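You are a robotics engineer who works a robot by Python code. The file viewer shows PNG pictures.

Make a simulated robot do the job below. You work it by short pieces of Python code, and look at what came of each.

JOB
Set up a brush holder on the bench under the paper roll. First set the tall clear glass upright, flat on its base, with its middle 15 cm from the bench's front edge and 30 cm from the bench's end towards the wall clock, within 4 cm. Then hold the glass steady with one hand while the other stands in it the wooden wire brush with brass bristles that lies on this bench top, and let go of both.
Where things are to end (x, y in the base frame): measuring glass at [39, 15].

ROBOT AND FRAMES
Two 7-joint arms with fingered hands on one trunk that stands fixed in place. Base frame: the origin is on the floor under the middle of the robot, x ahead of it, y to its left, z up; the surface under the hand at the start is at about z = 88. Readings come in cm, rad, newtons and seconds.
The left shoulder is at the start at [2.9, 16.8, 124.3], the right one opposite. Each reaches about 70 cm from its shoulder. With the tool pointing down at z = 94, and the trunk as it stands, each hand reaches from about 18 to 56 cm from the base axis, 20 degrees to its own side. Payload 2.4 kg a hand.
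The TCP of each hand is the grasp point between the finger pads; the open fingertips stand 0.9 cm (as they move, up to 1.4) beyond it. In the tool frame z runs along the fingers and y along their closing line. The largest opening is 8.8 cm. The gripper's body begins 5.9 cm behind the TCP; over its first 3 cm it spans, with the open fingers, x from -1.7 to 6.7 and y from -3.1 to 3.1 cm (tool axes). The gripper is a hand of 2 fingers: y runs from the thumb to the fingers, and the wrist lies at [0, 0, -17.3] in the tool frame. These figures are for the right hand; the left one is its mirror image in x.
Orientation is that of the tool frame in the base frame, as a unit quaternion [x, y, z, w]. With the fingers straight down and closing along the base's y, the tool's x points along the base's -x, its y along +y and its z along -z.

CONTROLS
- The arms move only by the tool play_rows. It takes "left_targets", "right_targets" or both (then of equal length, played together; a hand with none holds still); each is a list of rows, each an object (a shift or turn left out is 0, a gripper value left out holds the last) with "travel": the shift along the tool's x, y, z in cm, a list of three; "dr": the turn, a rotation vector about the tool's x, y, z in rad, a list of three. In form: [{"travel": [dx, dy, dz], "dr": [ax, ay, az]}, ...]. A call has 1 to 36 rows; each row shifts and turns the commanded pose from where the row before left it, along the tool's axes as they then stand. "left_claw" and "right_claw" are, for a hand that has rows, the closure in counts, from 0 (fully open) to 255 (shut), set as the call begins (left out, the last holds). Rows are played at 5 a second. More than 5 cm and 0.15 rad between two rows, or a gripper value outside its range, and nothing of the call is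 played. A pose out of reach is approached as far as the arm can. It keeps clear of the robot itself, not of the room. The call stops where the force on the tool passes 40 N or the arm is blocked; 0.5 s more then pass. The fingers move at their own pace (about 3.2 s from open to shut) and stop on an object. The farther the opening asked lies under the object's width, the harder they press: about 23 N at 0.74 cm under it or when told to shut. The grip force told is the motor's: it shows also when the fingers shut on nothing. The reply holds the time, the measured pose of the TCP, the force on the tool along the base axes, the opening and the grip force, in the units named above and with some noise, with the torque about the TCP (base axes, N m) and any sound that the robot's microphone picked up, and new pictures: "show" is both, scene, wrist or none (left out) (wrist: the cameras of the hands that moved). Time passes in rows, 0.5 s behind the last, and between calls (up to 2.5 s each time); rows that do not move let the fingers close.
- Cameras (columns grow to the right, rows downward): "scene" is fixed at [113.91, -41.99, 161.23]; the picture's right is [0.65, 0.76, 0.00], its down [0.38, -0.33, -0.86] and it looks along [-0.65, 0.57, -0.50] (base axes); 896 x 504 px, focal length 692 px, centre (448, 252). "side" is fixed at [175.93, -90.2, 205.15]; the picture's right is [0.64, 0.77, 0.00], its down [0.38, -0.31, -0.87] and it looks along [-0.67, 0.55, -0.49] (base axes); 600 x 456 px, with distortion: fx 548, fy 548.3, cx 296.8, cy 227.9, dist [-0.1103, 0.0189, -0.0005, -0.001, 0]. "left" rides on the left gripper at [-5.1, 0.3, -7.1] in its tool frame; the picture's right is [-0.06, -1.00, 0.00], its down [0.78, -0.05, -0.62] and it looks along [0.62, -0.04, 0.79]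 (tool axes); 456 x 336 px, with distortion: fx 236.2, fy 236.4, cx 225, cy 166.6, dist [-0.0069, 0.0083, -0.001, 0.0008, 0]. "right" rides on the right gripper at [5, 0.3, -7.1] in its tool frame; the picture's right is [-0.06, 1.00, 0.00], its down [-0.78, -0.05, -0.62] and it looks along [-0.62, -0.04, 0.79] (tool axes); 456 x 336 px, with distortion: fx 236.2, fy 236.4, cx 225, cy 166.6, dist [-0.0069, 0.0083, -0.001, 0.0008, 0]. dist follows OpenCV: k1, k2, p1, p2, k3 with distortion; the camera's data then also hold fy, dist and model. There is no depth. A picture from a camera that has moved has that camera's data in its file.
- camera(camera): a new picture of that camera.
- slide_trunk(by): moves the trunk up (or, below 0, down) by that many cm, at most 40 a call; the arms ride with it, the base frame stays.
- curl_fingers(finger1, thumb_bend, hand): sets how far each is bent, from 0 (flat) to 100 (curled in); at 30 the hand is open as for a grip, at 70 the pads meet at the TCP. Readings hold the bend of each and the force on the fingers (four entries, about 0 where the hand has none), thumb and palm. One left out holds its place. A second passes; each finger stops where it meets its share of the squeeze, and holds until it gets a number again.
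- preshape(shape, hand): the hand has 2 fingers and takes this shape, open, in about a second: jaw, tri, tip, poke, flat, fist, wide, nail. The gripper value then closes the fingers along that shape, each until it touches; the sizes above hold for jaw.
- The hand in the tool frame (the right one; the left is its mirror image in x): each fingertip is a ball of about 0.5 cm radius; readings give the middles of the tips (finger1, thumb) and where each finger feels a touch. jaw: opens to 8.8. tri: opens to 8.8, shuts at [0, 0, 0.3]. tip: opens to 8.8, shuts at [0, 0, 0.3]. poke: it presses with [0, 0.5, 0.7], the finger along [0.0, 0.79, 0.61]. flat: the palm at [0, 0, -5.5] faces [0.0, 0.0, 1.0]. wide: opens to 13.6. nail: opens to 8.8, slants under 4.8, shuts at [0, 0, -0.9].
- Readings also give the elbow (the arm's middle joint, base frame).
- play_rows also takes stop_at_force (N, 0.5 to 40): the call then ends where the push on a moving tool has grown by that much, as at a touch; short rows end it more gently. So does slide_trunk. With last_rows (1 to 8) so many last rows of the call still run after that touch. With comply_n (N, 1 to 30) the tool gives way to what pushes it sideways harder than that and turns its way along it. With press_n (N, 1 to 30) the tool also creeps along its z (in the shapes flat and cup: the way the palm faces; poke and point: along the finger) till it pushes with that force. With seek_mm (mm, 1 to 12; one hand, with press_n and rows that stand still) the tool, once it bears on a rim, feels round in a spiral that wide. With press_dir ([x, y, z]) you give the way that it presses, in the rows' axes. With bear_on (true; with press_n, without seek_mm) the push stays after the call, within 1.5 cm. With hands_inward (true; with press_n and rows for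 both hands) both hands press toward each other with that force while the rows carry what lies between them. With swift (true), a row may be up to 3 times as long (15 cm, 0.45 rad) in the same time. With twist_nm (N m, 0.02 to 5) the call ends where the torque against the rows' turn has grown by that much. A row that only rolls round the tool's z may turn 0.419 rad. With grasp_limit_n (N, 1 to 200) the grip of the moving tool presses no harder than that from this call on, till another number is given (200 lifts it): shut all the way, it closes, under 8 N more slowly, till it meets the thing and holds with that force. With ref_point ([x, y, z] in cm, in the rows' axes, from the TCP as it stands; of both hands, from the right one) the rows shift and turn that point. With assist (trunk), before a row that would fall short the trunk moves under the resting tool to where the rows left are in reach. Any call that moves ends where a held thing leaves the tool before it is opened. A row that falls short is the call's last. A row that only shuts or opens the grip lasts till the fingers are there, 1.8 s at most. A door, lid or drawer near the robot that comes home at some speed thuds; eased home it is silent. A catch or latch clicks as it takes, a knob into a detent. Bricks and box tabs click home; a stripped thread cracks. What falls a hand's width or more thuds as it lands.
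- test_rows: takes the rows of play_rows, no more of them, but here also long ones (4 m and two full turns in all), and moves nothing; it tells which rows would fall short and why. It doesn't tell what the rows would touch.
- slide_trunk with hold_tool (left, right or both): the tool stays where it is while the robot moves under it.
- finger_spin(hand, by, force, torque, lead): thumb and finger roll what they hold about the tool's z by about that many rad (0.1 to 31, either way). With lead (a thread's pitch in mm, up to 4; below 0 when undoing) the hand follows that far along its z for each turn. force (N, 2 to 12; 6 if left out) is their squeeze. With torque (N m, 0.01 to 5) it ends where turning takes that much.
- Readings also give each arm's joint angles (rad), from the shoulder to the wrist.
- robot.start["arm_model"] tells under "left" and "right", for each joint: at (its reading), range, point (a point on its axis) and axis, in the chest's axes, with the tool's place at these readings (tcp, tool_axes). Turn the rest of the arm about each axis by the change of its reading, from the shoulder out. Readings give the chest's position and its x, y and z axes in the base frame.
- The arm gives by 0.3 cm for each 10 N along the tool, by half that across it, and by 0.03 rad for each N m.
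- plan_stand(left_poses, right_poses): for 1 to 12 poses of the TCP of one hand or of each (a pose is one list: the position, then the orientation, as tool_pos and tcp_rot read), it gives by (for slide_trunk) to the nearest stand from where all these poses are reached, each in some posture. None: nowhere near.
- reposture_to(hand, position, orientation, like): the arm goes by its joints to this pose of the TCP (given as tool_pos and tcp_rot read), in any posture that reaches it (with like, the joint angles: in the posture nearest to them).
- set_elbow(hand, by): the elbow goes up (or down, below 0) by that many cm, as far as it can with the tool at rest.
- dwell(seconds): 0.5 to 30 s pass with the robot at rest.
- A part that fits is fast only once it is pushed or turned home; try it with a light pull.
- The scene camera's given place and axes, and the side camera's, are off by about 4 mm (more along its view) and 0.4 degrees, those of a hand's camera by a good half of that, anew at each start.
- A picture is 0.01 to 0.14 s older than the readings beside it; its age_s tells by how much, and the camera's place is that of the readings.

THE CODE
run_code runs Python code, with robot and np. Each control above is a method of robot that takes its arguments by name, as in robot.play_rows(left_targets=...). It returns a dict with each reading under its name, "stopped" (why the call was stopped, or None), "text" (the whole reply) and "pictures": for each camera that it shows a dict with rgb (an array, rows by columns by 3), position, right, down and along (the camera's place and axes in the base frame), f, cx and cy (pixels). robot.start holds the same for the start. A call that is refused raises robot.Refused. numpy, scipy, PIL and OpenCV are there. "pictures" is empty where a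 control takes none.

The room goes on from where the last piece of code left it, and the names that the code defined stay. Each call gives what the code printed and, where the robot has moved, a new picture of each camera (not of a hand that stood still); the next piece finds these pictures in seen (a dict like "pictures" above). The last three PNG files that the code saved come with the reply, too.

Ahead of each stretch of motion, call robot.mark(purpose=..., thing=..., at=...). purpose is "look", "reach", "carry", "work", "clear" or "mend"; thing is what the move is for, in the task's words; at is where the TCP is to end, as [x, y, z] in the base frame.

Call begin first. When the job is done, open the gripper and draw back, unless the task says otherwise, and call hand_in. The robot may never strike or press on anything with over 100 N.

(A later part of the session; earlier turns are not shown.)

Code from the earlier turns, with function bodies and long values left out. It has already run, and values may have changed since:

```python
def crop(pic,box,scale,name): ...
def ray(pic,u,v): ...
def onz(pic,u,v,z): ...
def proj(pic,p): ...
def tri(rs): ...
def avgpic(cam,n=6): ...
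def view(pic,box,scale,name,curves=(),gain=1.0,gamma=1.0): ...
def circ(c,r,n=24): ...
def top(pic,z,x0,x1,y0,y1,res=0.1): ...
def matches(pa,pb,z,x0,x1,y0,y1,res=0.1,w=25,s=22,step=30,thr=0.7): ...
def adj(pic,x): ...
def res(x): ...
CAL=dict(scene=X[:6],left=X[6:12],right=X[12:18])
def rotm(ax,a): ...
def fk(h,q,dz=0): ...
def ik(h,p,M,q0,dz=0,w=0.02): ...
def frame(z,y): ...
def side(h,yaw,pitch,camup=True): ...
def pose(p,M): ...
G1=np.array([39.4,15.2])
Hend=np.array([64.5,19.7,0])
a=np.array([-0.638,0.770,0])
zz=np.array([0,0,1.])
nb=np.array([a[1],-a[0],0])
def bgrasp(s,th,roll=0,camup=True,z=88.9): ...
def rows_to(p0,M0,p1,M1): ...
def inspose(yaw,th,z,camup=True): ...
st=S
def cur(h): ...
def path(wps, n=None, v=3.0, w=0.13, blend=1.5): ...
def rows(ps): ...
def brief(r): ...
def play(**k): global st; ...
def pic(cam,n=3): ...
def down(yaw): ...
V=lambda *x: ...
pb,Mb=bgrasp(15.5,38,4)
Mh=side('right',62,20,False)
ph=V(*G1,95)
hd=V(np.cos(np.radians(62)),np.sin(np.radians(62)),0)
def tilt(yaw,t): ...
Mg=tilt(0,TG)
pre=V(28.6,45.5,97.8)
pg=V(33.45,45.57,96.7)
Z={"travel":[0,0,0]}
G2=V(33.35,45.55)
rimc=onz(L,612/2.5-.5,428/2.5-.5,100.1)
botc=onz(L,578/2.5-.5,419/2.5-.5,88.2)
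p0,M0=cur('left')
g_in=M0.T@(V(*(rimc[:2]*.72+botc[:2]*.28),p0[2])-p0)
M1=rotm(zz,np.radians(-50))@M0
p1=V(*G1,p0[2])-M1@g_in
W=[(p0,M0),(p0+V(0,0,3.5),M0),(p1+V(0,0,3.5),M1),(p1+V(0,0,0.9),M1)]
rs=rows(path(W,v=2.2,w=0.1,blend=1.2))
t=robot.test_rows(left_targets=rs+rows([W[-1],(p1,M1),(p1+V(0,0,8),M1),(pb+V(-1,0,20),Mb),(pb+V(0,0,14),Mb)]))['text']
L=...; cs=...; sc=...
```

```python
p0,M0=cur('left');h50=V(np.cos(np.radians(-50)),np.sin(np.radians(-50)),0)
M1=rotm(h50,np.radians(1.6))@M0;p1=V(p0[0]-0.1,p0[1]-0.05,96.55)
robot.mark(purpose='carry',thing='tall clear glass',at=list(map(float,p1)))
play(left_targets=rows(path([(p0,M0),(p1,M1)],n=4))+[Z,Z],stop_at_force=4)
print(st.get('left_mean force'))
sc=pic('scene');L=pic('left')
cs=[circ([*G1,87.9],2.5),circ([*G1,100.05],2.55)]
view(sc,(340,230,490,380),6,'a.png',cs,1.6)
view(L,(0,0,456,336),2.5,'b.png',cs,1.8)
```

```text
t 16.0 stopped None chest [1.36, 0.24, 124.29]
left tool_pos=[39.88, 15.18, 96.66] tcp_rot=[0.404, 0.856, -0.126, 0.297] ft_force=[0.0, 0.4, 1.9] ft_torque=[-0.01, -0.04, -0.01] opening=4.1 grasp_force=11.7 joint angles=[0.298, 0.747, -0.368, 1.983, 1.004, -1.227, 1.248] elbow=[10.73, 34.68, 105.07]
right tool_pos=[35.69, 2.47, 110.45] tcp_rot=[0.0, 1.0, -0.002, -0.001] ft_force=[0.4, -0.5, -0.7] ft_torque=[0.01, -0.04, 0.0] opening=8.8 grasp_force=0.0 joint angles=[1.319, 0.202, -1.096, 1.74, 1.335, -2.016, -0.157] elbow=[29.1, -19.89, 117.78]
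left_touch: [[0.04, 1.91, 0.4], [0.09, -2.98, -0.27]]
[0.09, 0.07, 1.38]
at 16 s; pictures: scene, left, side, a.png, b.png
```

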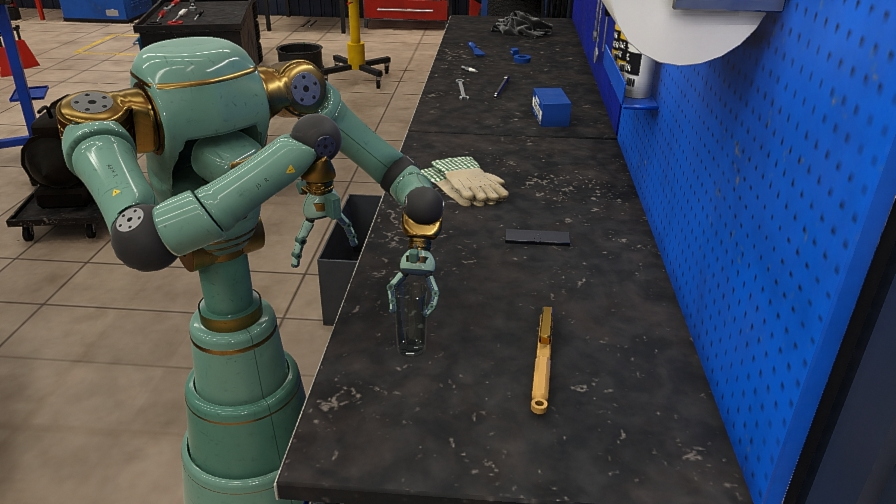

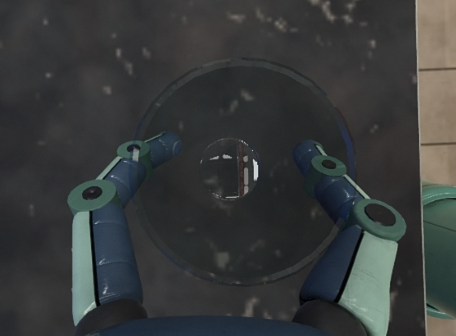

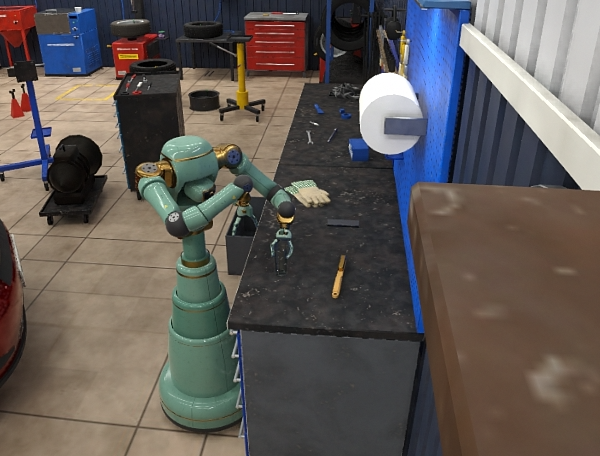

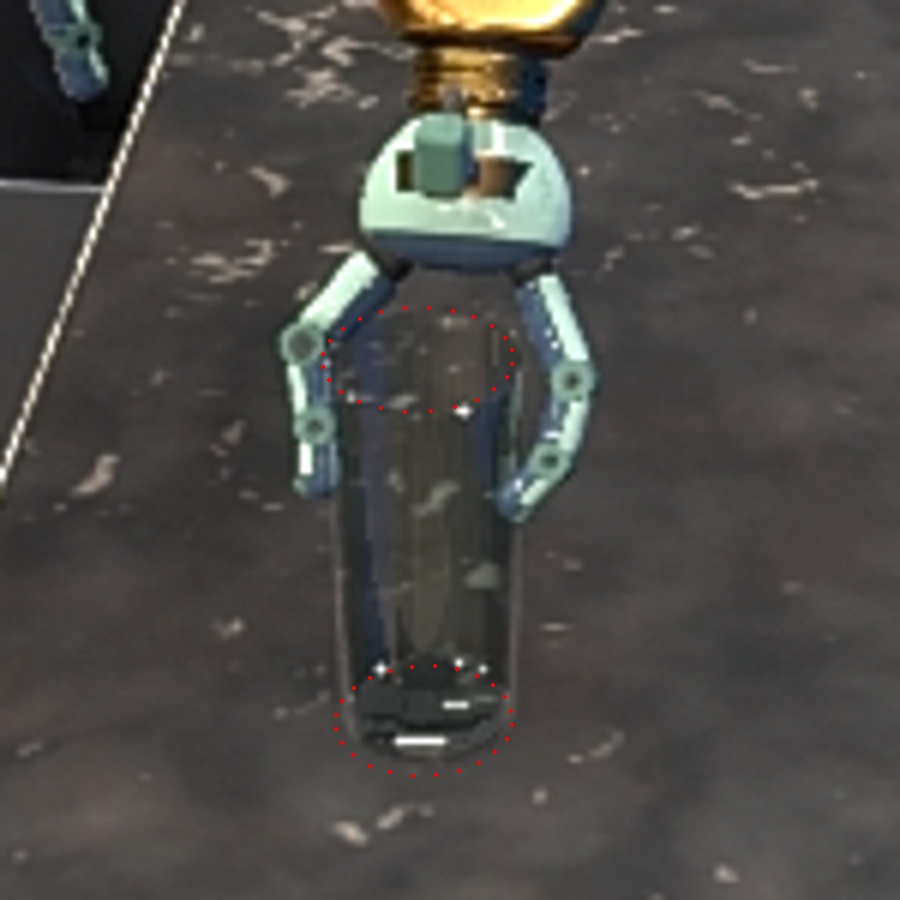

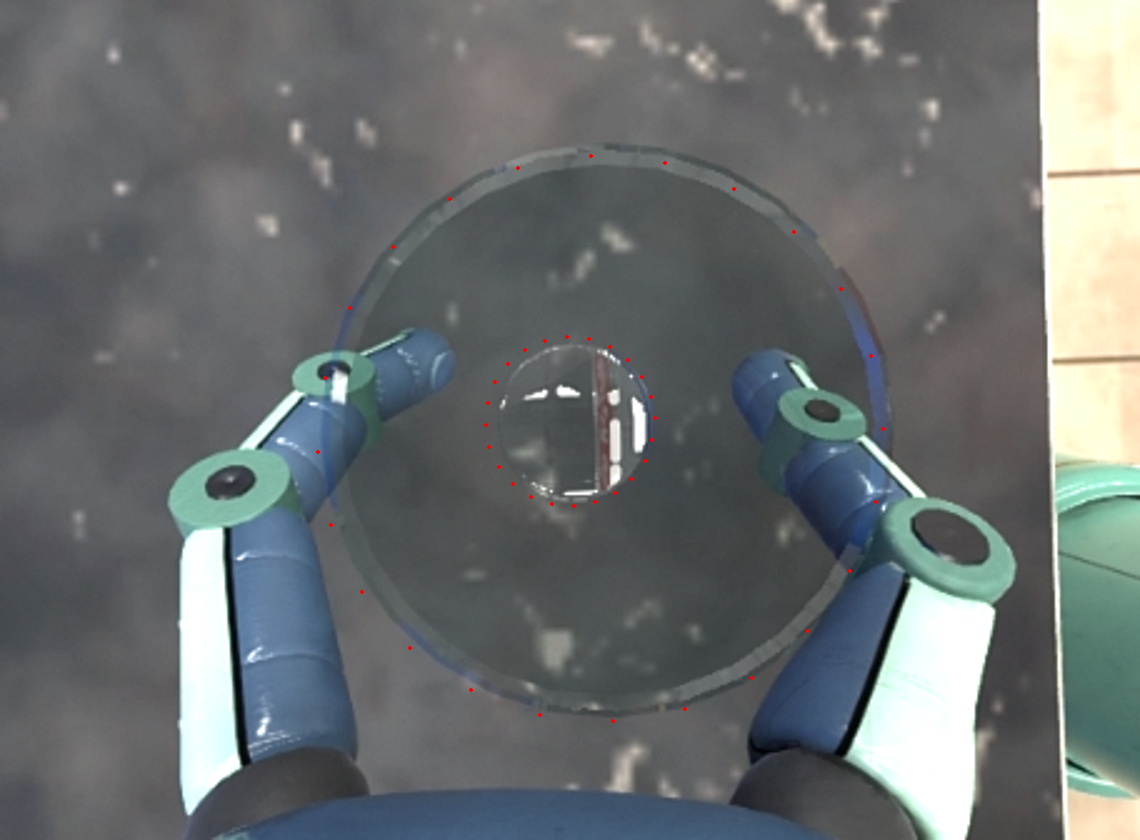

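```python
p0,M0=cur('left')
pb,Mb=bgrasp(15.3,38,0)
WL=[(p0,M0),(p0+V(0,0,6.5)-2.5*h50,M0),(pb+V(-0.5,0,19),Mb)]
pl=path(WL,v=2.2,blend=1.2);n=max(len(pl)-1,17);pl=path(WL,n=n,v=2.2,blend=1.2)
prp=ph-8*hd+V(0,0,14)
pr=path([cur('right'),(prp,Mh)],n=n)
t=robot.test_rows(left_targets=rows(pl)+rows([WL[-1],(pb+V(0.5,0,13.5),Mb)]),right_targets=rows(pr)+[Z])['text'];print(n,t)
if t.startswith('every'):
    robot.mark(purpose='clear',thing='tall clear glass',at=list(map(float,p0)))
    play(left_targets=[Z],left_claw=0)
    if st['left_opening']>8:
        robot.mark(purpose='reach',thing='wooden wire brush',at=list(map(float,WL[-1][0])))
        play(left_targets=rows(pl),right_targets=rows(pr))
        sc=pic('scene');L=pic('left');Lhi=L;Lhi_raw=avgpic('left',3)
        cs=[circ([*G1,87.9],2.5),circ([*G1,100.05],2.55),[Hend+a*s+zz*89.4 for s in np.arange(0,26.1,1)]]
        view(sc,(340,230,600,430),4,'a.png',cs,1.6)
        view(L,(0,0,456,336),3,'b.png',cs,1.3)
```

```text
17 every row is in reach
left fingertips at the last pose, as now bent (base frame): [[56.9, 32.7, 102.1], [52.7, 29.2, 102.2]]
right fingertips at the last pose, as now bent (base frame): [[31.4, 10.6, 108.9], [40.0, 5.9, 109.0]]
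t 17.2 stopped None chest [1.38, 0.24, 124.29]
left tool_pos=[39.89, 15.17, 96.62] tcp_rot=[0.404, 0.856, -0.127, 0.297] ft_force=[0.6, 0.6, 0.5] ft_torque=[-0.02, -0.01, 0.01] opening=8.78 grasp_force=0.2 joint angles=[0.297, 0.747, -0.368, 1.981, 1.004, -1.225, 1.25] elbow=[10.73, 34.68, 105.07]
right tool_pos=[35.69, 2.47, 110.46] tcp_rot=[0.0, 1.0, -0.002, -0.001] ft_force=[0.2, -0.8, -0.5] ft_torque=[-0.02, -0.01, 0.0] opening=8.8 grasp_force=0.0 joint angles=[1.319, 0.202, -1.096, 1.74, 1.335, -2.016, -0.157] elbow=[29.1, -19.89, 117.78]
t 21.7 stopped None chest [1.39, 0.11, 124.33]
left tool_pos=[54.17, 31.68, 107.89] tcp_rot=[0.403, 0.855, -0.138, 0.296] ft_force=[-0.4, 0.3, -0.2] ft_torque=[-0.02, -0.01, -0.02] opening=8.78 grasp_force=0.0 joint angles=[1.119, 0.684, -0.387, 0.859, 1.264, -1.52, 0.564] elbow=[22.99, 32.89, 116.65]
right tool_pos=[35.52, 8.0, 108.96] tcp_rot=[-0.422, 0.702, 0.294, 0.492] ft_force=[-0.7, 0.5, -0.3] ft_torque=[-0.01, 0.02, 0.04] opening=8.8 grasp_force=0.1 joint angles=[1.065, 0.653, -1.375, 2.217, 0.447, -0.628, -0.836] elbow=[23.09, -31.14, 112.76]
at 22 s; pictures: scene, right, left, side, a.png, b.png
```

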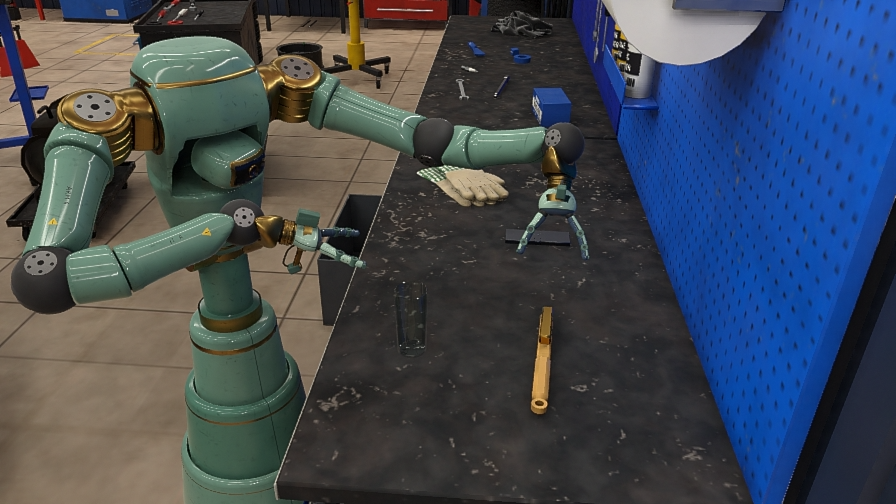

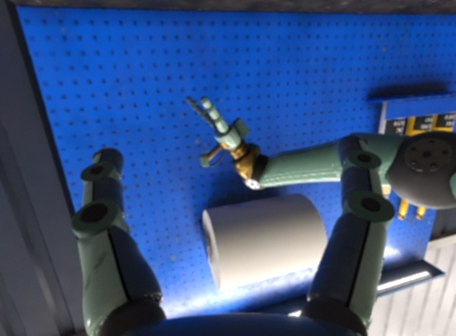

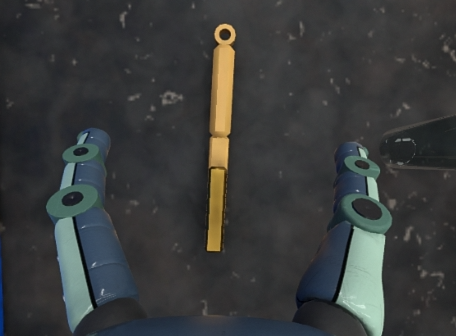

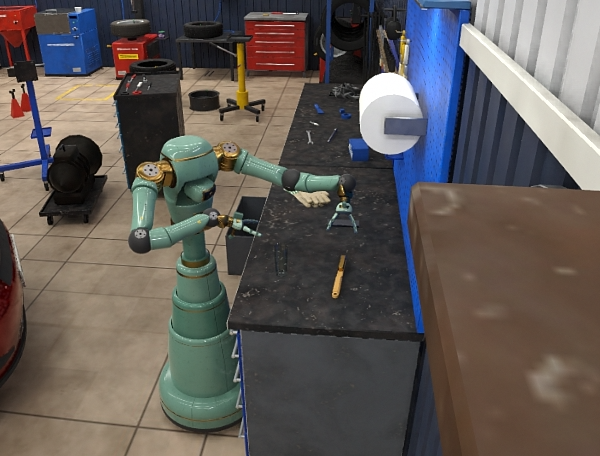

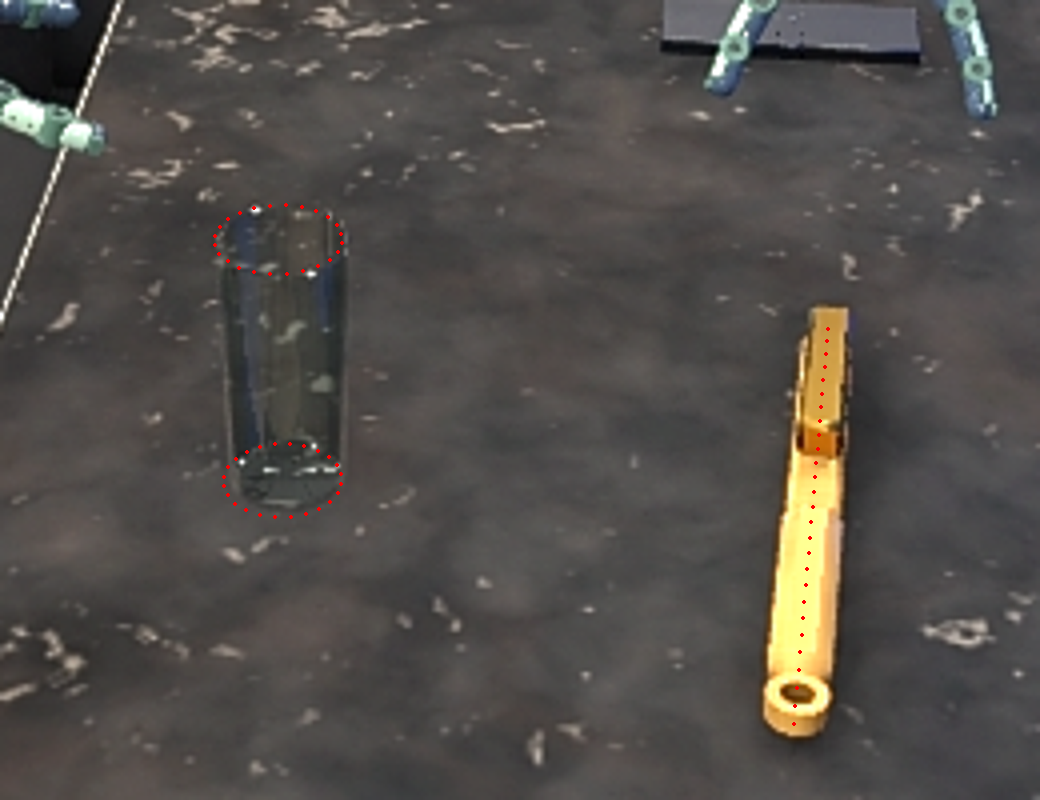

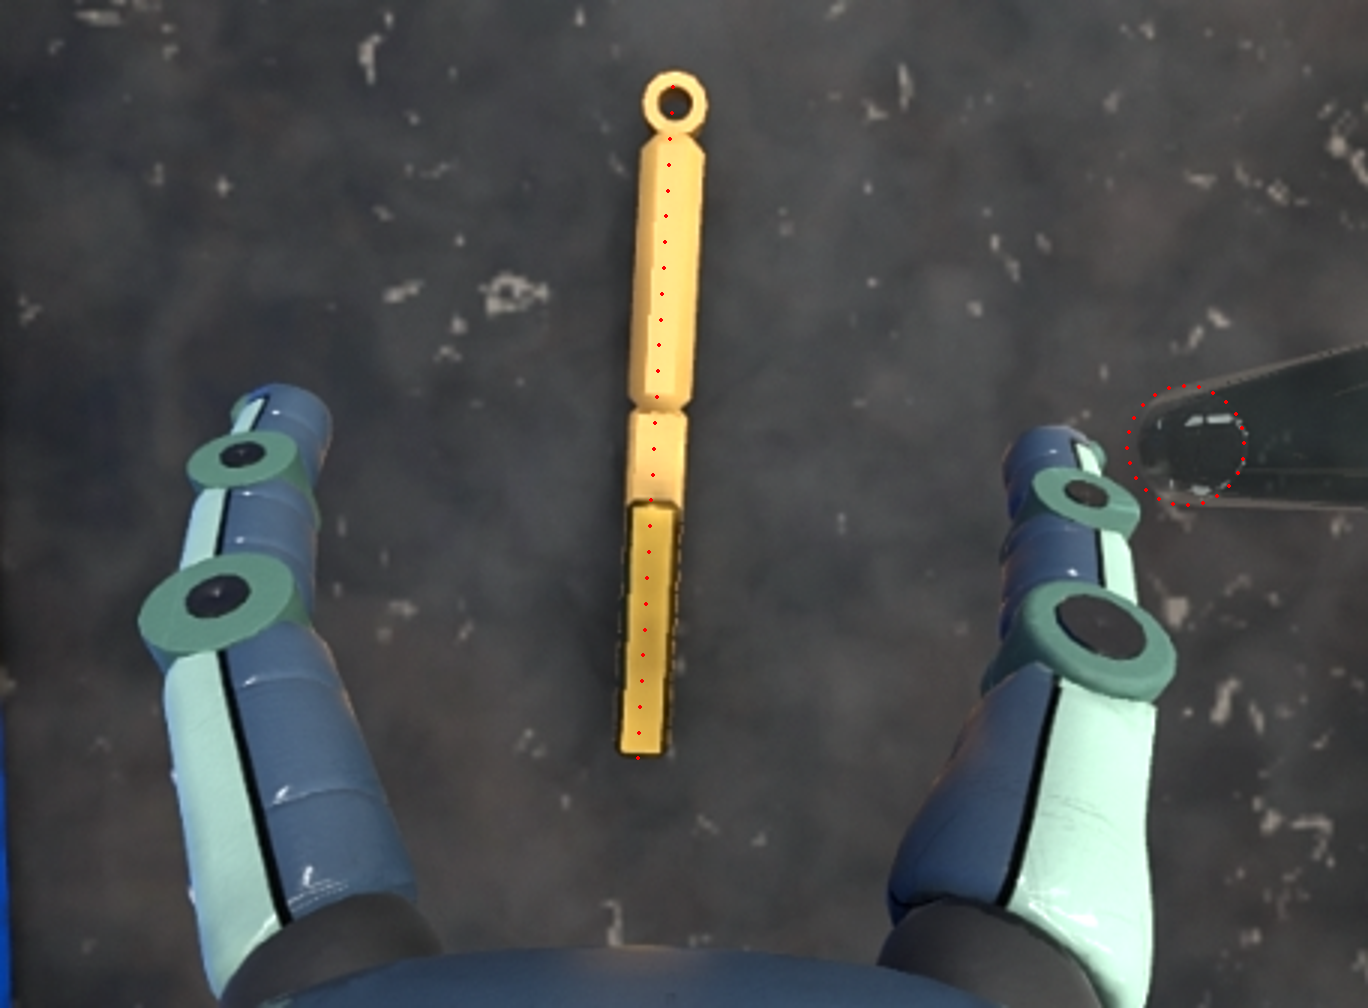

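```python
robot.mark(purpose='reach',thing='wooden wire brush',at=list(map(float,cur('left')[0]-V(0,0,14))))
st=robot.slide_trunk(by=-14);brief(st);print(st['chest axes'])
sc=pic('scene');L=pic('left');Rr=pic('right');Llo=L;Llo_raw=avgpic('left',3)
cs=[circ([*G1,87.9],2.5),circ([*G1,100.05],2.55),[Hend+a*s+zz*89.4 for s in np.arange(0,26.1,1)]]
view(sc,(200,170,620,430),3.2,'a.png',cs,1.4)
view(L,(0,0,456,336),3,'b.png',cs,1.1)
view(Rr,(0,0,456,336),3,'c.png',cs,1.3)
```

```text
t 24.0 stopped None chest [2.74, 0.01, 110.45]
left tool_pos=[53.99, 31.45, 93.96] tcp_rot=[0.402, 0.856, -0.138, 0.296] ft_force=[0.0, -0.1, -0.6] ft_torque=[0.01, 0.01, -0.02] opening=8.78 grasp_force=0.0 joint angles=[1.059, 0.623, -0.119, 1.004, 1.082, -1.648, 0.586] elbow=[23.96, 32.28, 100.03]
right tool_pos=[35.53, 7.98, 95.08] tcp_rot=[-0.423, 0.702, 0.295, 0.492] ft_force=[0.1, -0.4, -1.0] ft_torque=[-0.05, -0.01, 0.0] opening=8.8 grasp_force=0.1 joint angles=[1.068, 0.651, -1.337, 2.274, 0.424, -0.689, -0.846] elbow=[23.88, -31.02, 98.12]
[[0.9951, -0.0001, -0.0988], [0.0, 1.0, -0.0007], [0.0988, 0.0007, 0.9951]]
at 24 s; pictures: scene, right, left, side, a.png, b.png, c.png
```

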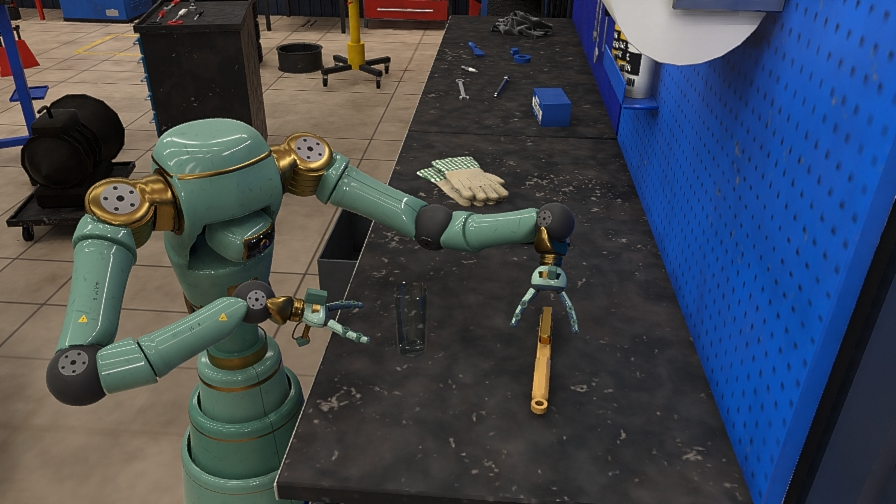

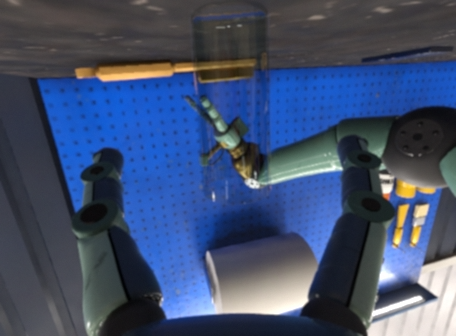

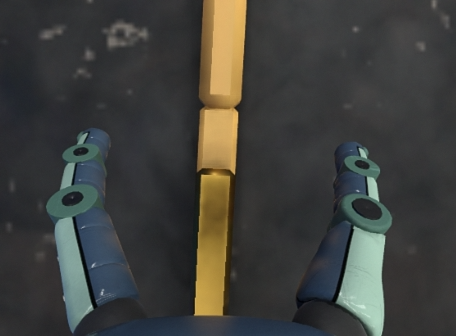

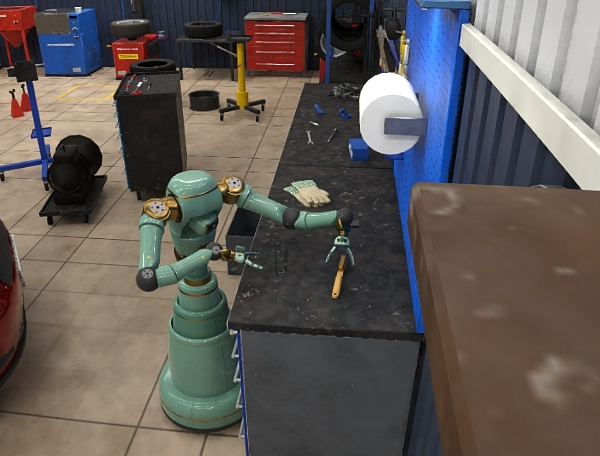

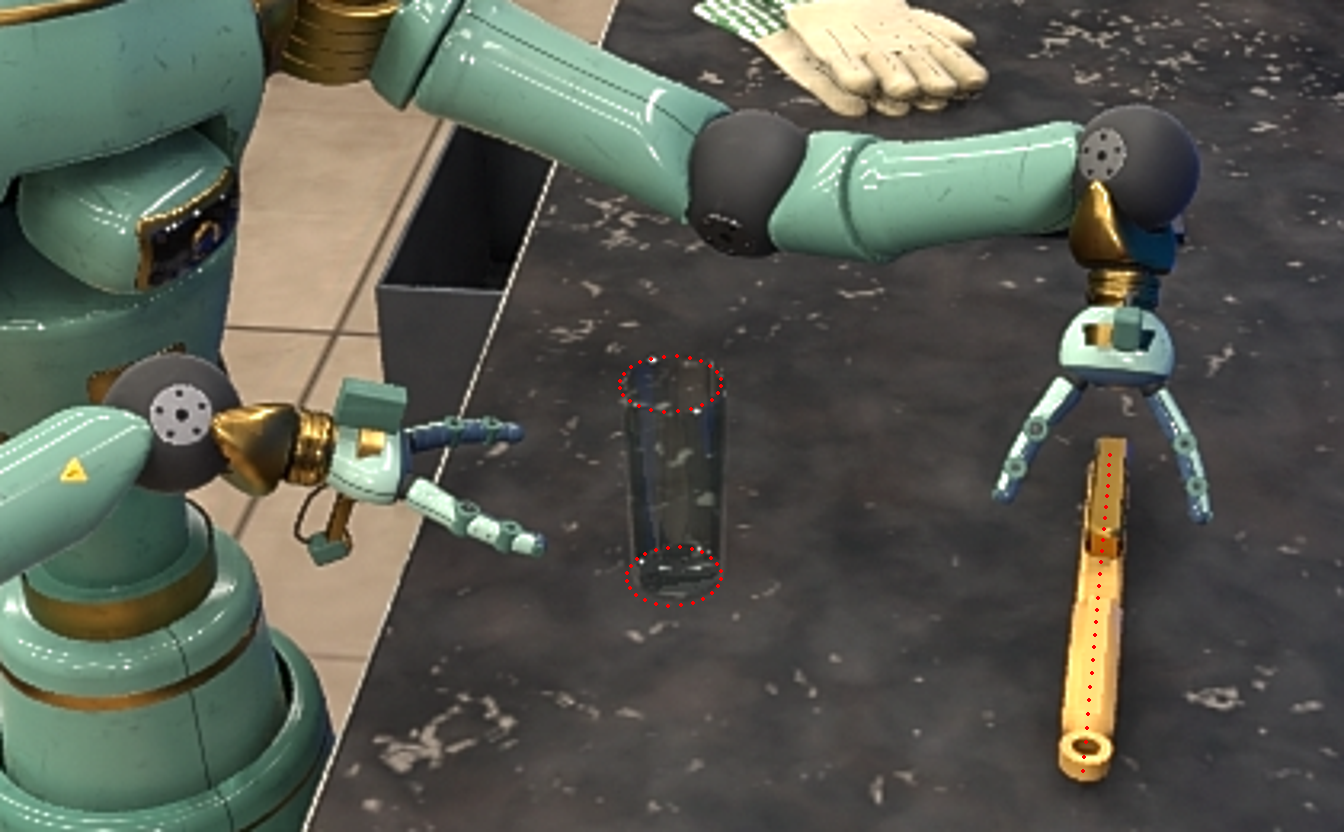

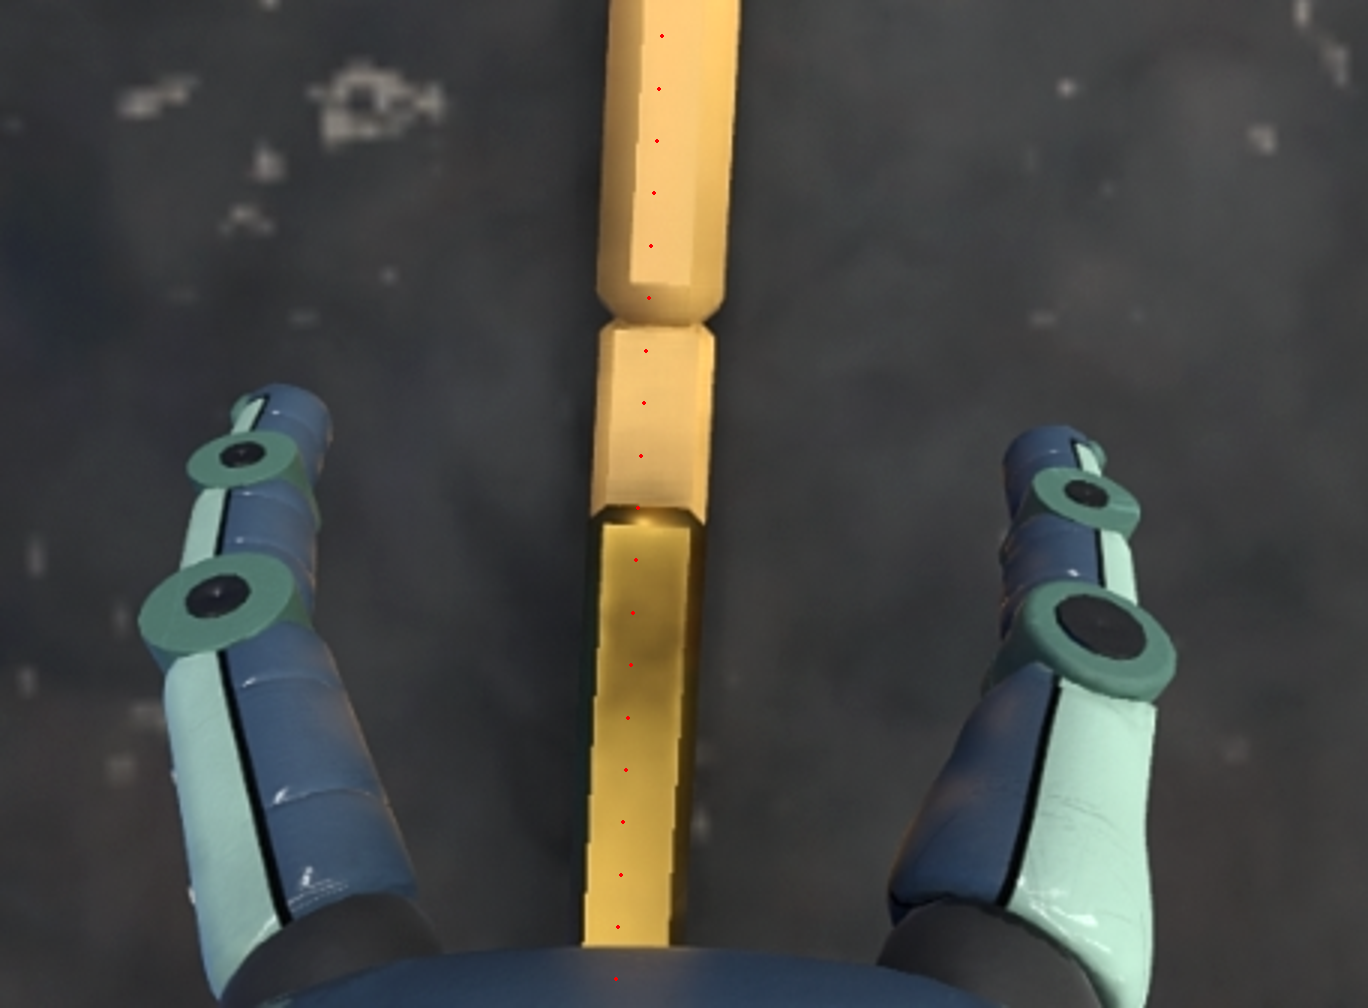

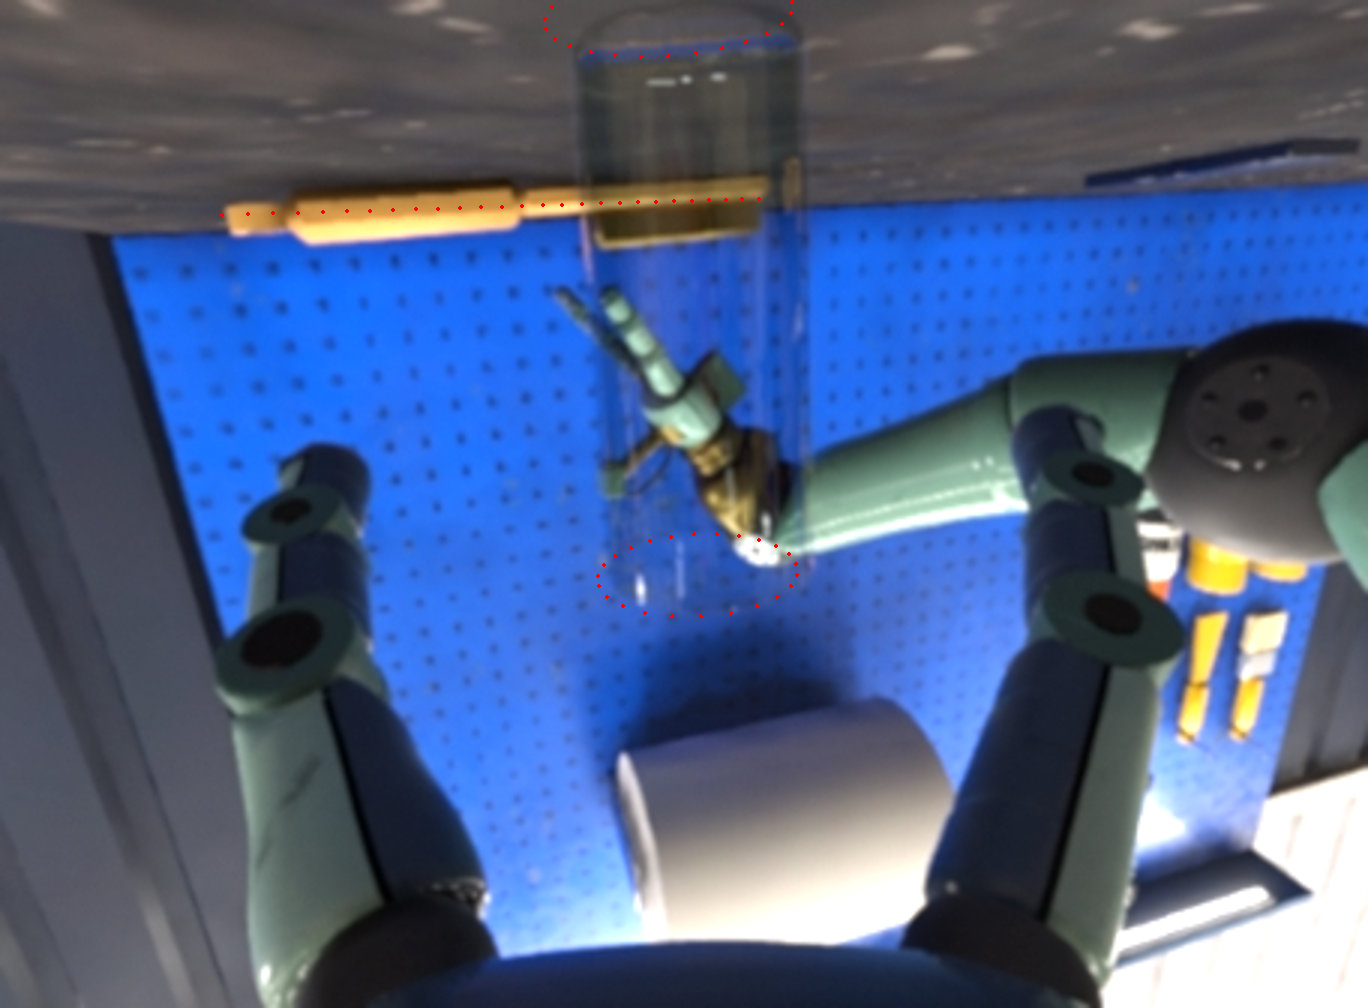

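```python
ms=matches(Lhi,Llo,88,38,70,15,48,res=0.05,w=30,s=14,step=30,thr=0.9)
pts=np.array([tri([ray(Lhi,*m[0]),ray(Llo,*m[1])])[0] for m in ms if np.linalg.norm(m[2][:2]-Llo['position'][:2])>8])
print(len(pts),np.median(pts[:,2]),np.percentile(pts[:,2],[25,75]))
def tips(h):
    p,M=cur(h);return [p+M@np.array(t) for t in st[h+'_fingertips']]
def ball(pic_,c,r=0.5):
    d=c-pic_['position'];d/=np.linalg.norm(d);u=np.cross(d,pic_['down']);u/=np.linalg.norm(u);v=np.cross(d,u)
    return [c+r*(np.cos(t)*u+np.sin(t)*v) for t in np.linspace(0,6.28,20)]
view(L,(50,100,410,230),4,'a.png',[ball(L,t) for t in tips('left')],1.5)
view(Rr,(50,100,410,230),4,'b.png',[ball(Rr,t) for t in tips('right')],1.5)
view(Rr,(65,40,285,140),6.5,'c.png',[ball(Rr,t) for t in tips('left')]+[[Hend+a*s+zz*z_ for s in np.arange(0,26.1,1) for z_ in(88,89,90,91)]],1.2)
```

```text
24 88.20463246373609 [87.82 88.28]
at 24 s; pictures: a.png, b.png, c.png
```

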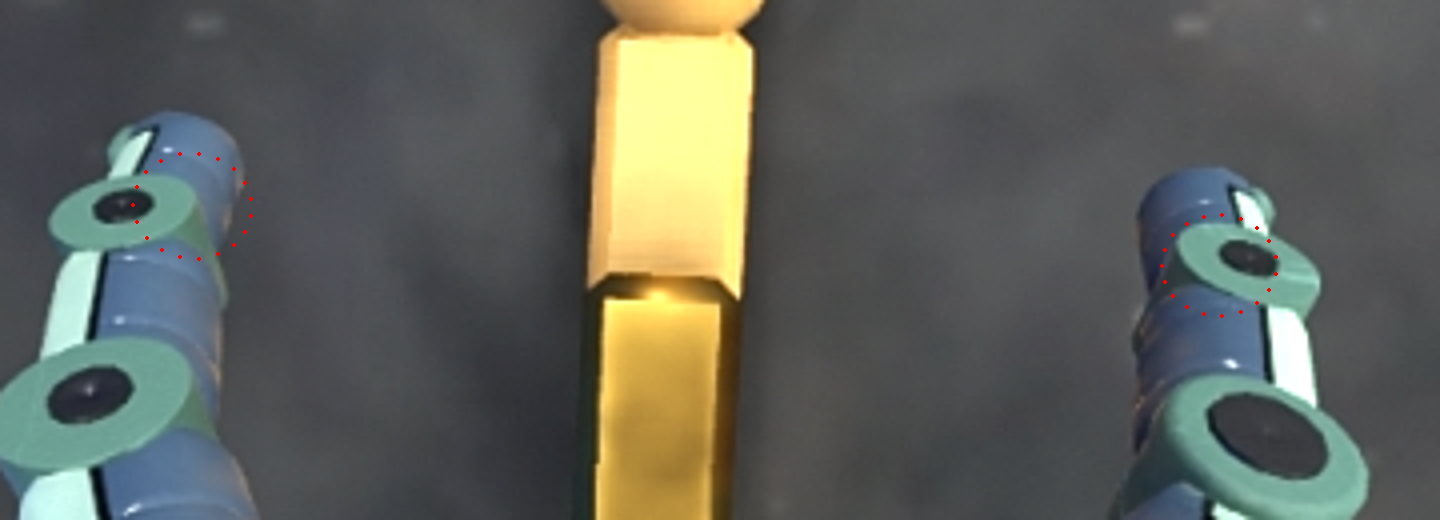

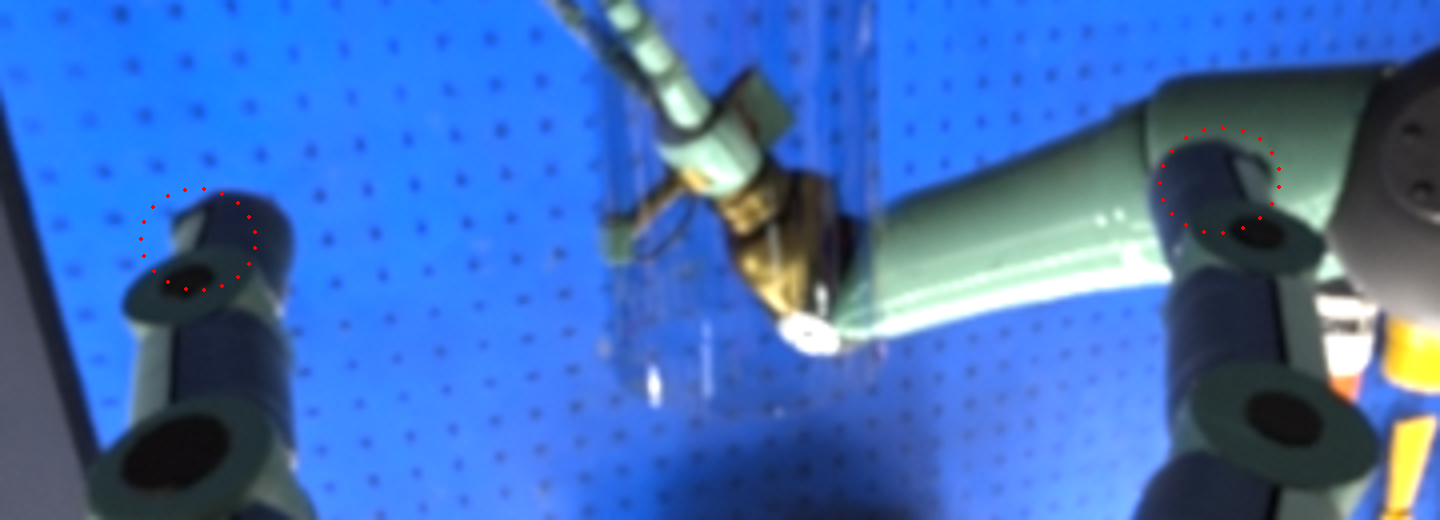

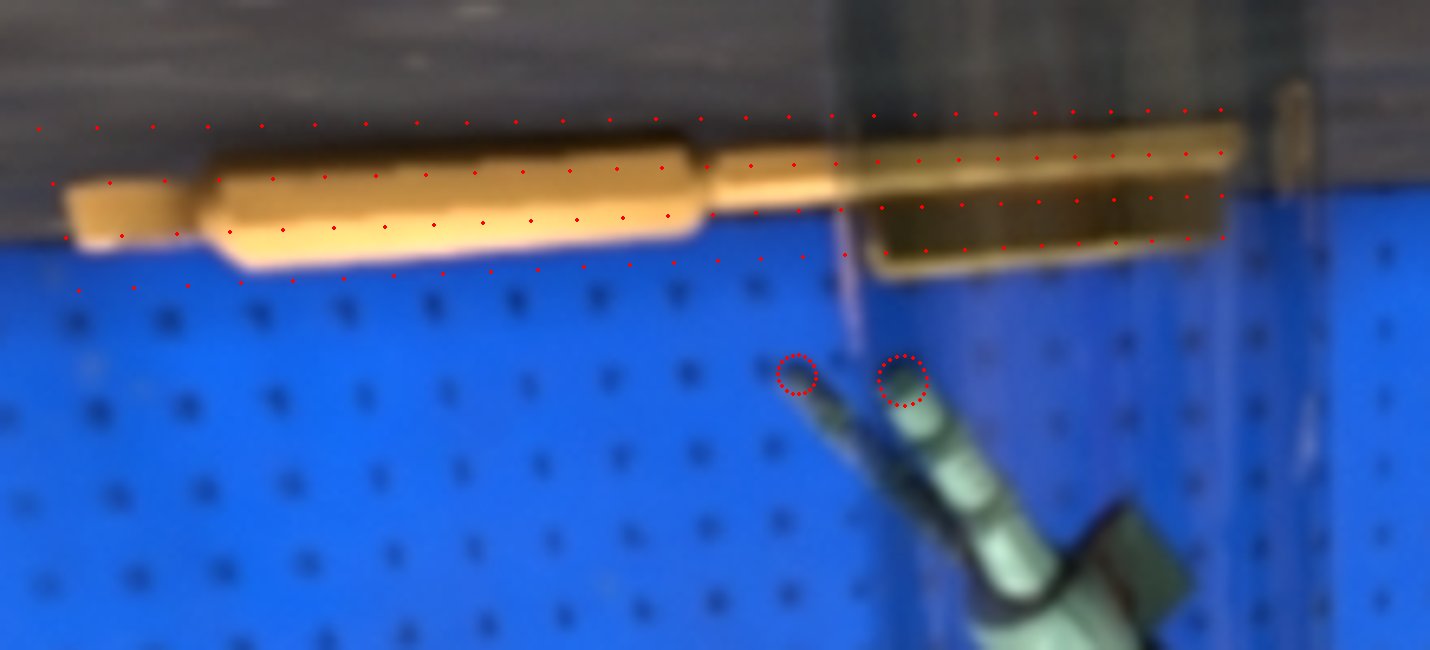

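```python
CAL['left']=CAL['left']+V(0.16,0.42,-0.1,0,0,0);CAL['right']=CAL['right']+V(-0.12,-0.05,-0.42,0,0,0)
L=pic('left');Rr=pic('right');Lhi=adj(Lhi_raw,CAL['left'])
def sl(p): d=p-Hend;return round(float(d@a),2),round(float(d@nb),2)
print('lo neck',sl(onz(L,657/3-.5,330/3-.5,89.7)),sl(onz(L,649/3-.5,510/3-.5,89.7)),sl(onz(L,675/3-.5,2,89.6)))
print('hi ring',sl(onz(Lhi,676/3-.5,70/3-.5,90.2)),'neck',sl(onz(Lhi,658/3-.5,411/3-.5,89.7)),'tip',sl(onz(Lhi,640/3-.5,757/3-.5,90.5)))
ZB=88.15
Gn=V(39.2,15.35)
cs=[circ([*Gn,ZB],2.45),circ([*Gn,ZB+12],2.55)]
view(Rr,(0,0,456,336),3,'a.png',cs+[ball(Rr,t) for t in tips('left')+tips('right')],1.3)
view(sc,(370,260,460,370),8,'b.png',cs,1.6)
view(Lhi,(360,100,456,190),8,'c.png',cs,1.8)
```

```text
lo neck (13.05, -0.36) (16.44, -0.38) (6.91, -0.4)
hi ring (0.15, -0.25) neck (12.97, -0.26) tip (25.99, -0.26)
at 24 s; pictures: a.png, b.png, c.png
```

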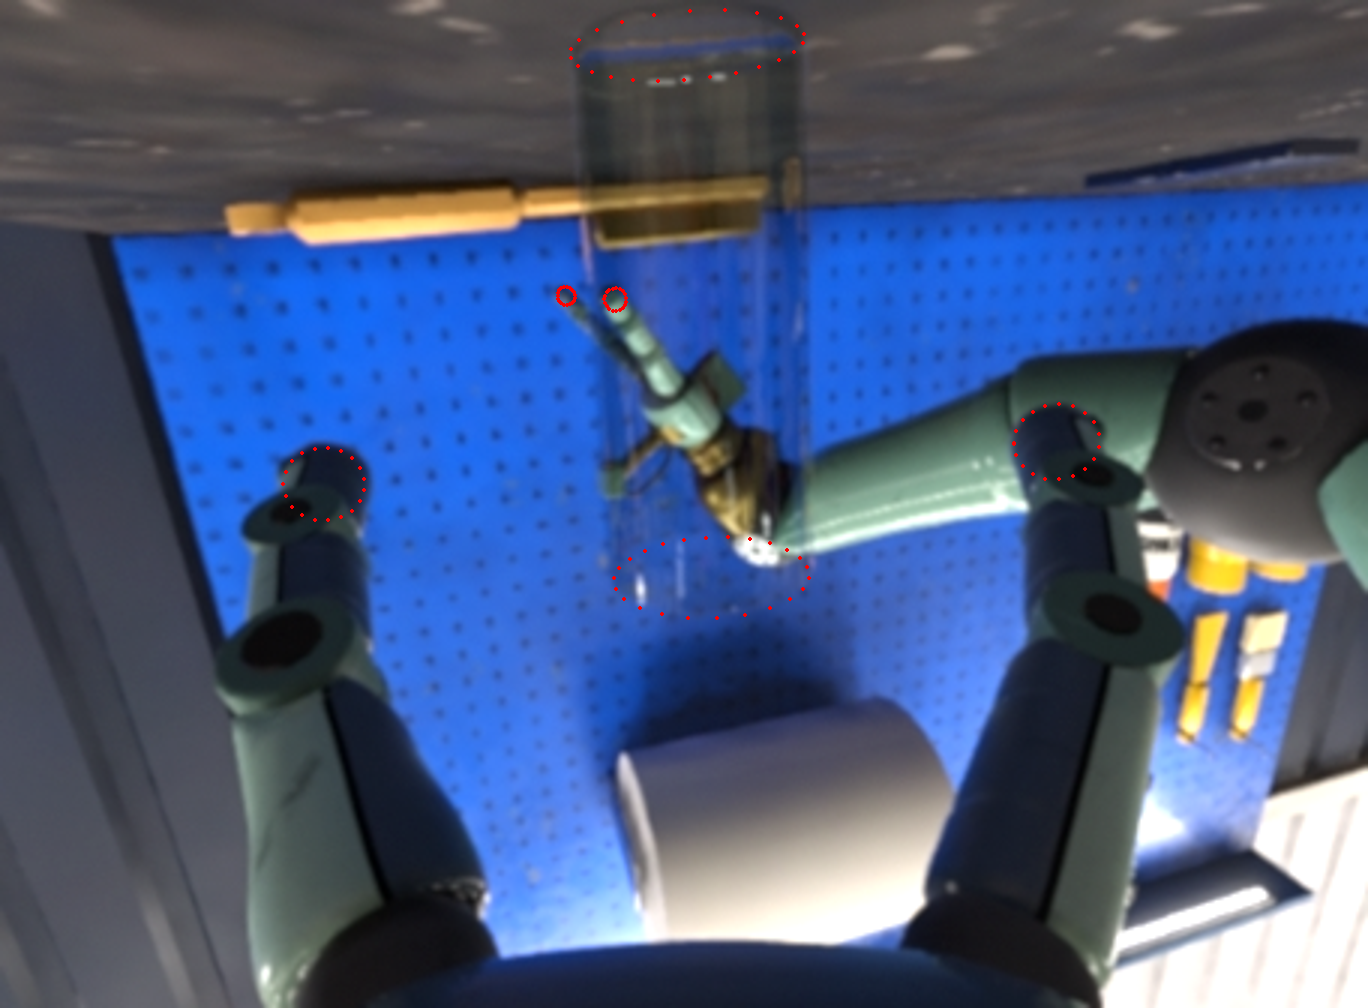

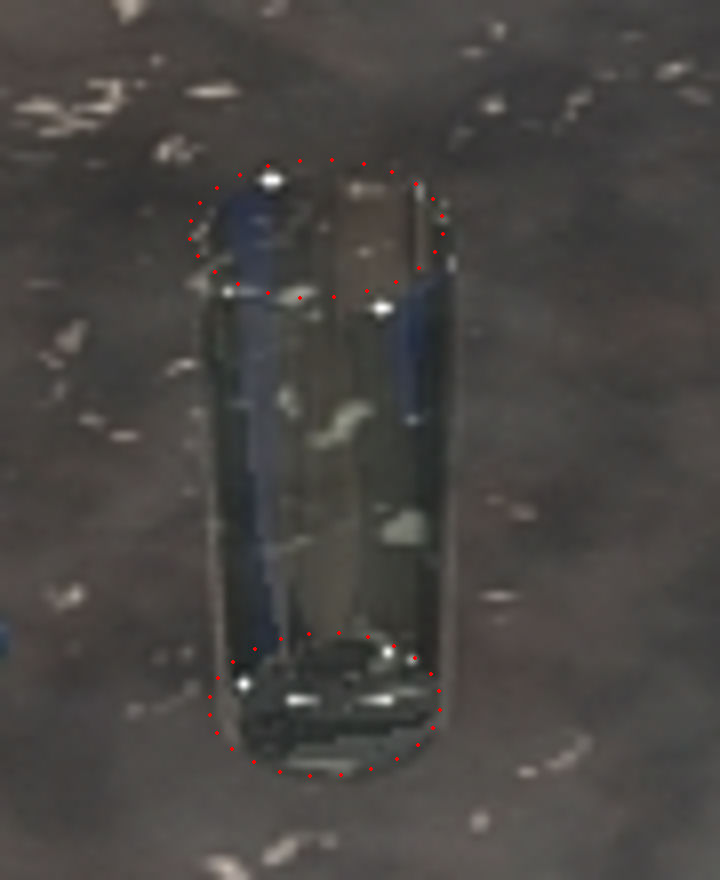

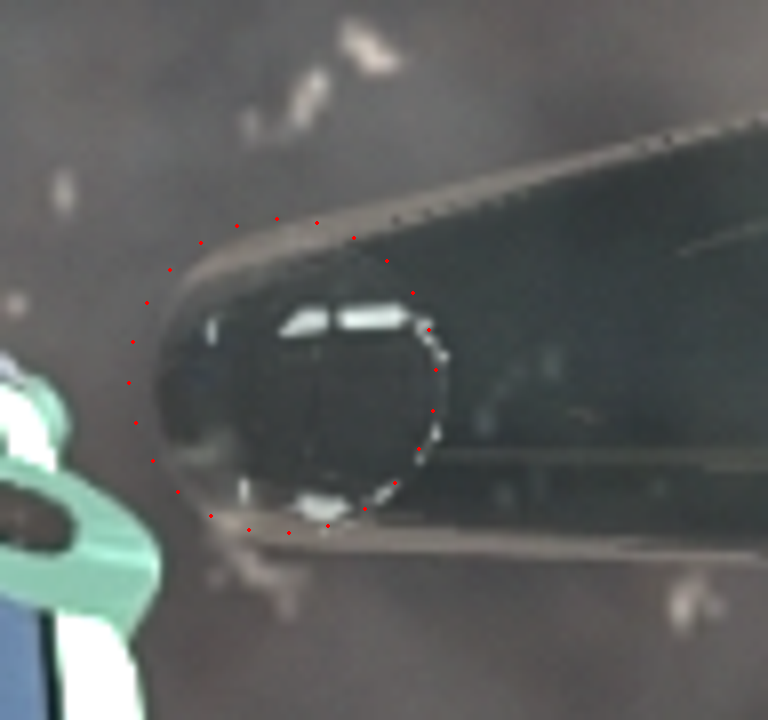

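```python
Gn=V(39.25,15.35)
Hend=Hend-0.37*nb+0.1*a
ballp=Hend+a*15.3+zz*89.25
pb=ballp-0.3*Mb[:,2]
ph=V(*Gn,95)-0.1*hd
pl=path([cur('left'),(pb,Mb)],n=7);pr=path([cur('right'),(ph,Mh)],n=7)
robot.mark(purpose='reach',thing='wooden wire brush',at=list(map(float,pb)))
play(left_targets=rows(pl),right_targets=rows(pr),left_claw=115,right_claw=25)
print(pb,ph,st['left_fingertips'],tips('left'))
sc=pic('scene');L=pic('left');Rr=pic('right')
cs=[circ([*Gn,ZB],2.3),circ([*Gn,ZB+11.9],2.6)]
view(sc,(300,230,620,430),4,'a.png',cs,1.4)
view(L,(0,0,456,336),2.5,'b.png',[[Hend+a*s+zz*89.7 for s in np.arange(5,20,1)]],1.1)
view(Rr,(0,0,456,336),3,'c.png',cs+[ball(Rr,t) for t in tips('left')],1.3)
```

```text
t 25.9 stopped None chest [2.77, 0.05, 110.45]
left tool_pos=[54.38, 31.56, 89.47] tcp_rot=[0.402, 0.855, -0.138, 0.296] ft_force=[0.4, 0.6, 0.8] ft_torque=[-0.02, -0.03, -0.02] opening=5.03 grasp_force=0.2 joint angles=[1.0, 0.599, -0.117, 0.927, 1.072, -1.552, 0.501] elbow=[24.06, 31.44, 98.29]
right tool_pos=[39.19, 15.24, 94.93] tcp_rot=[-0.423, 0.702, 0.295, 0.492] ft_force=[1.2, 0.6, 0.6] ft_torque=[0.0, 0.03, -0.01] opening=7.83 grasp_force=0.1 joint angles=[1.134, 0.36, -1.361, 1.974, 0.438, -0.688, -0.866] elbow=[27.31, -23.8, 97.52]
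[54.27 31.46 89.49] [39.2  15.26 95.  ] [[-0.02, 2.79, 0.39], [0.03, -3.13, 0.34]] [array([56.69, 33.14, 89.18]), array([52.09, 29.42, 89.18])]
at 26 s; pictures: scene, right, left, side, a.png, b.png, c.png
```

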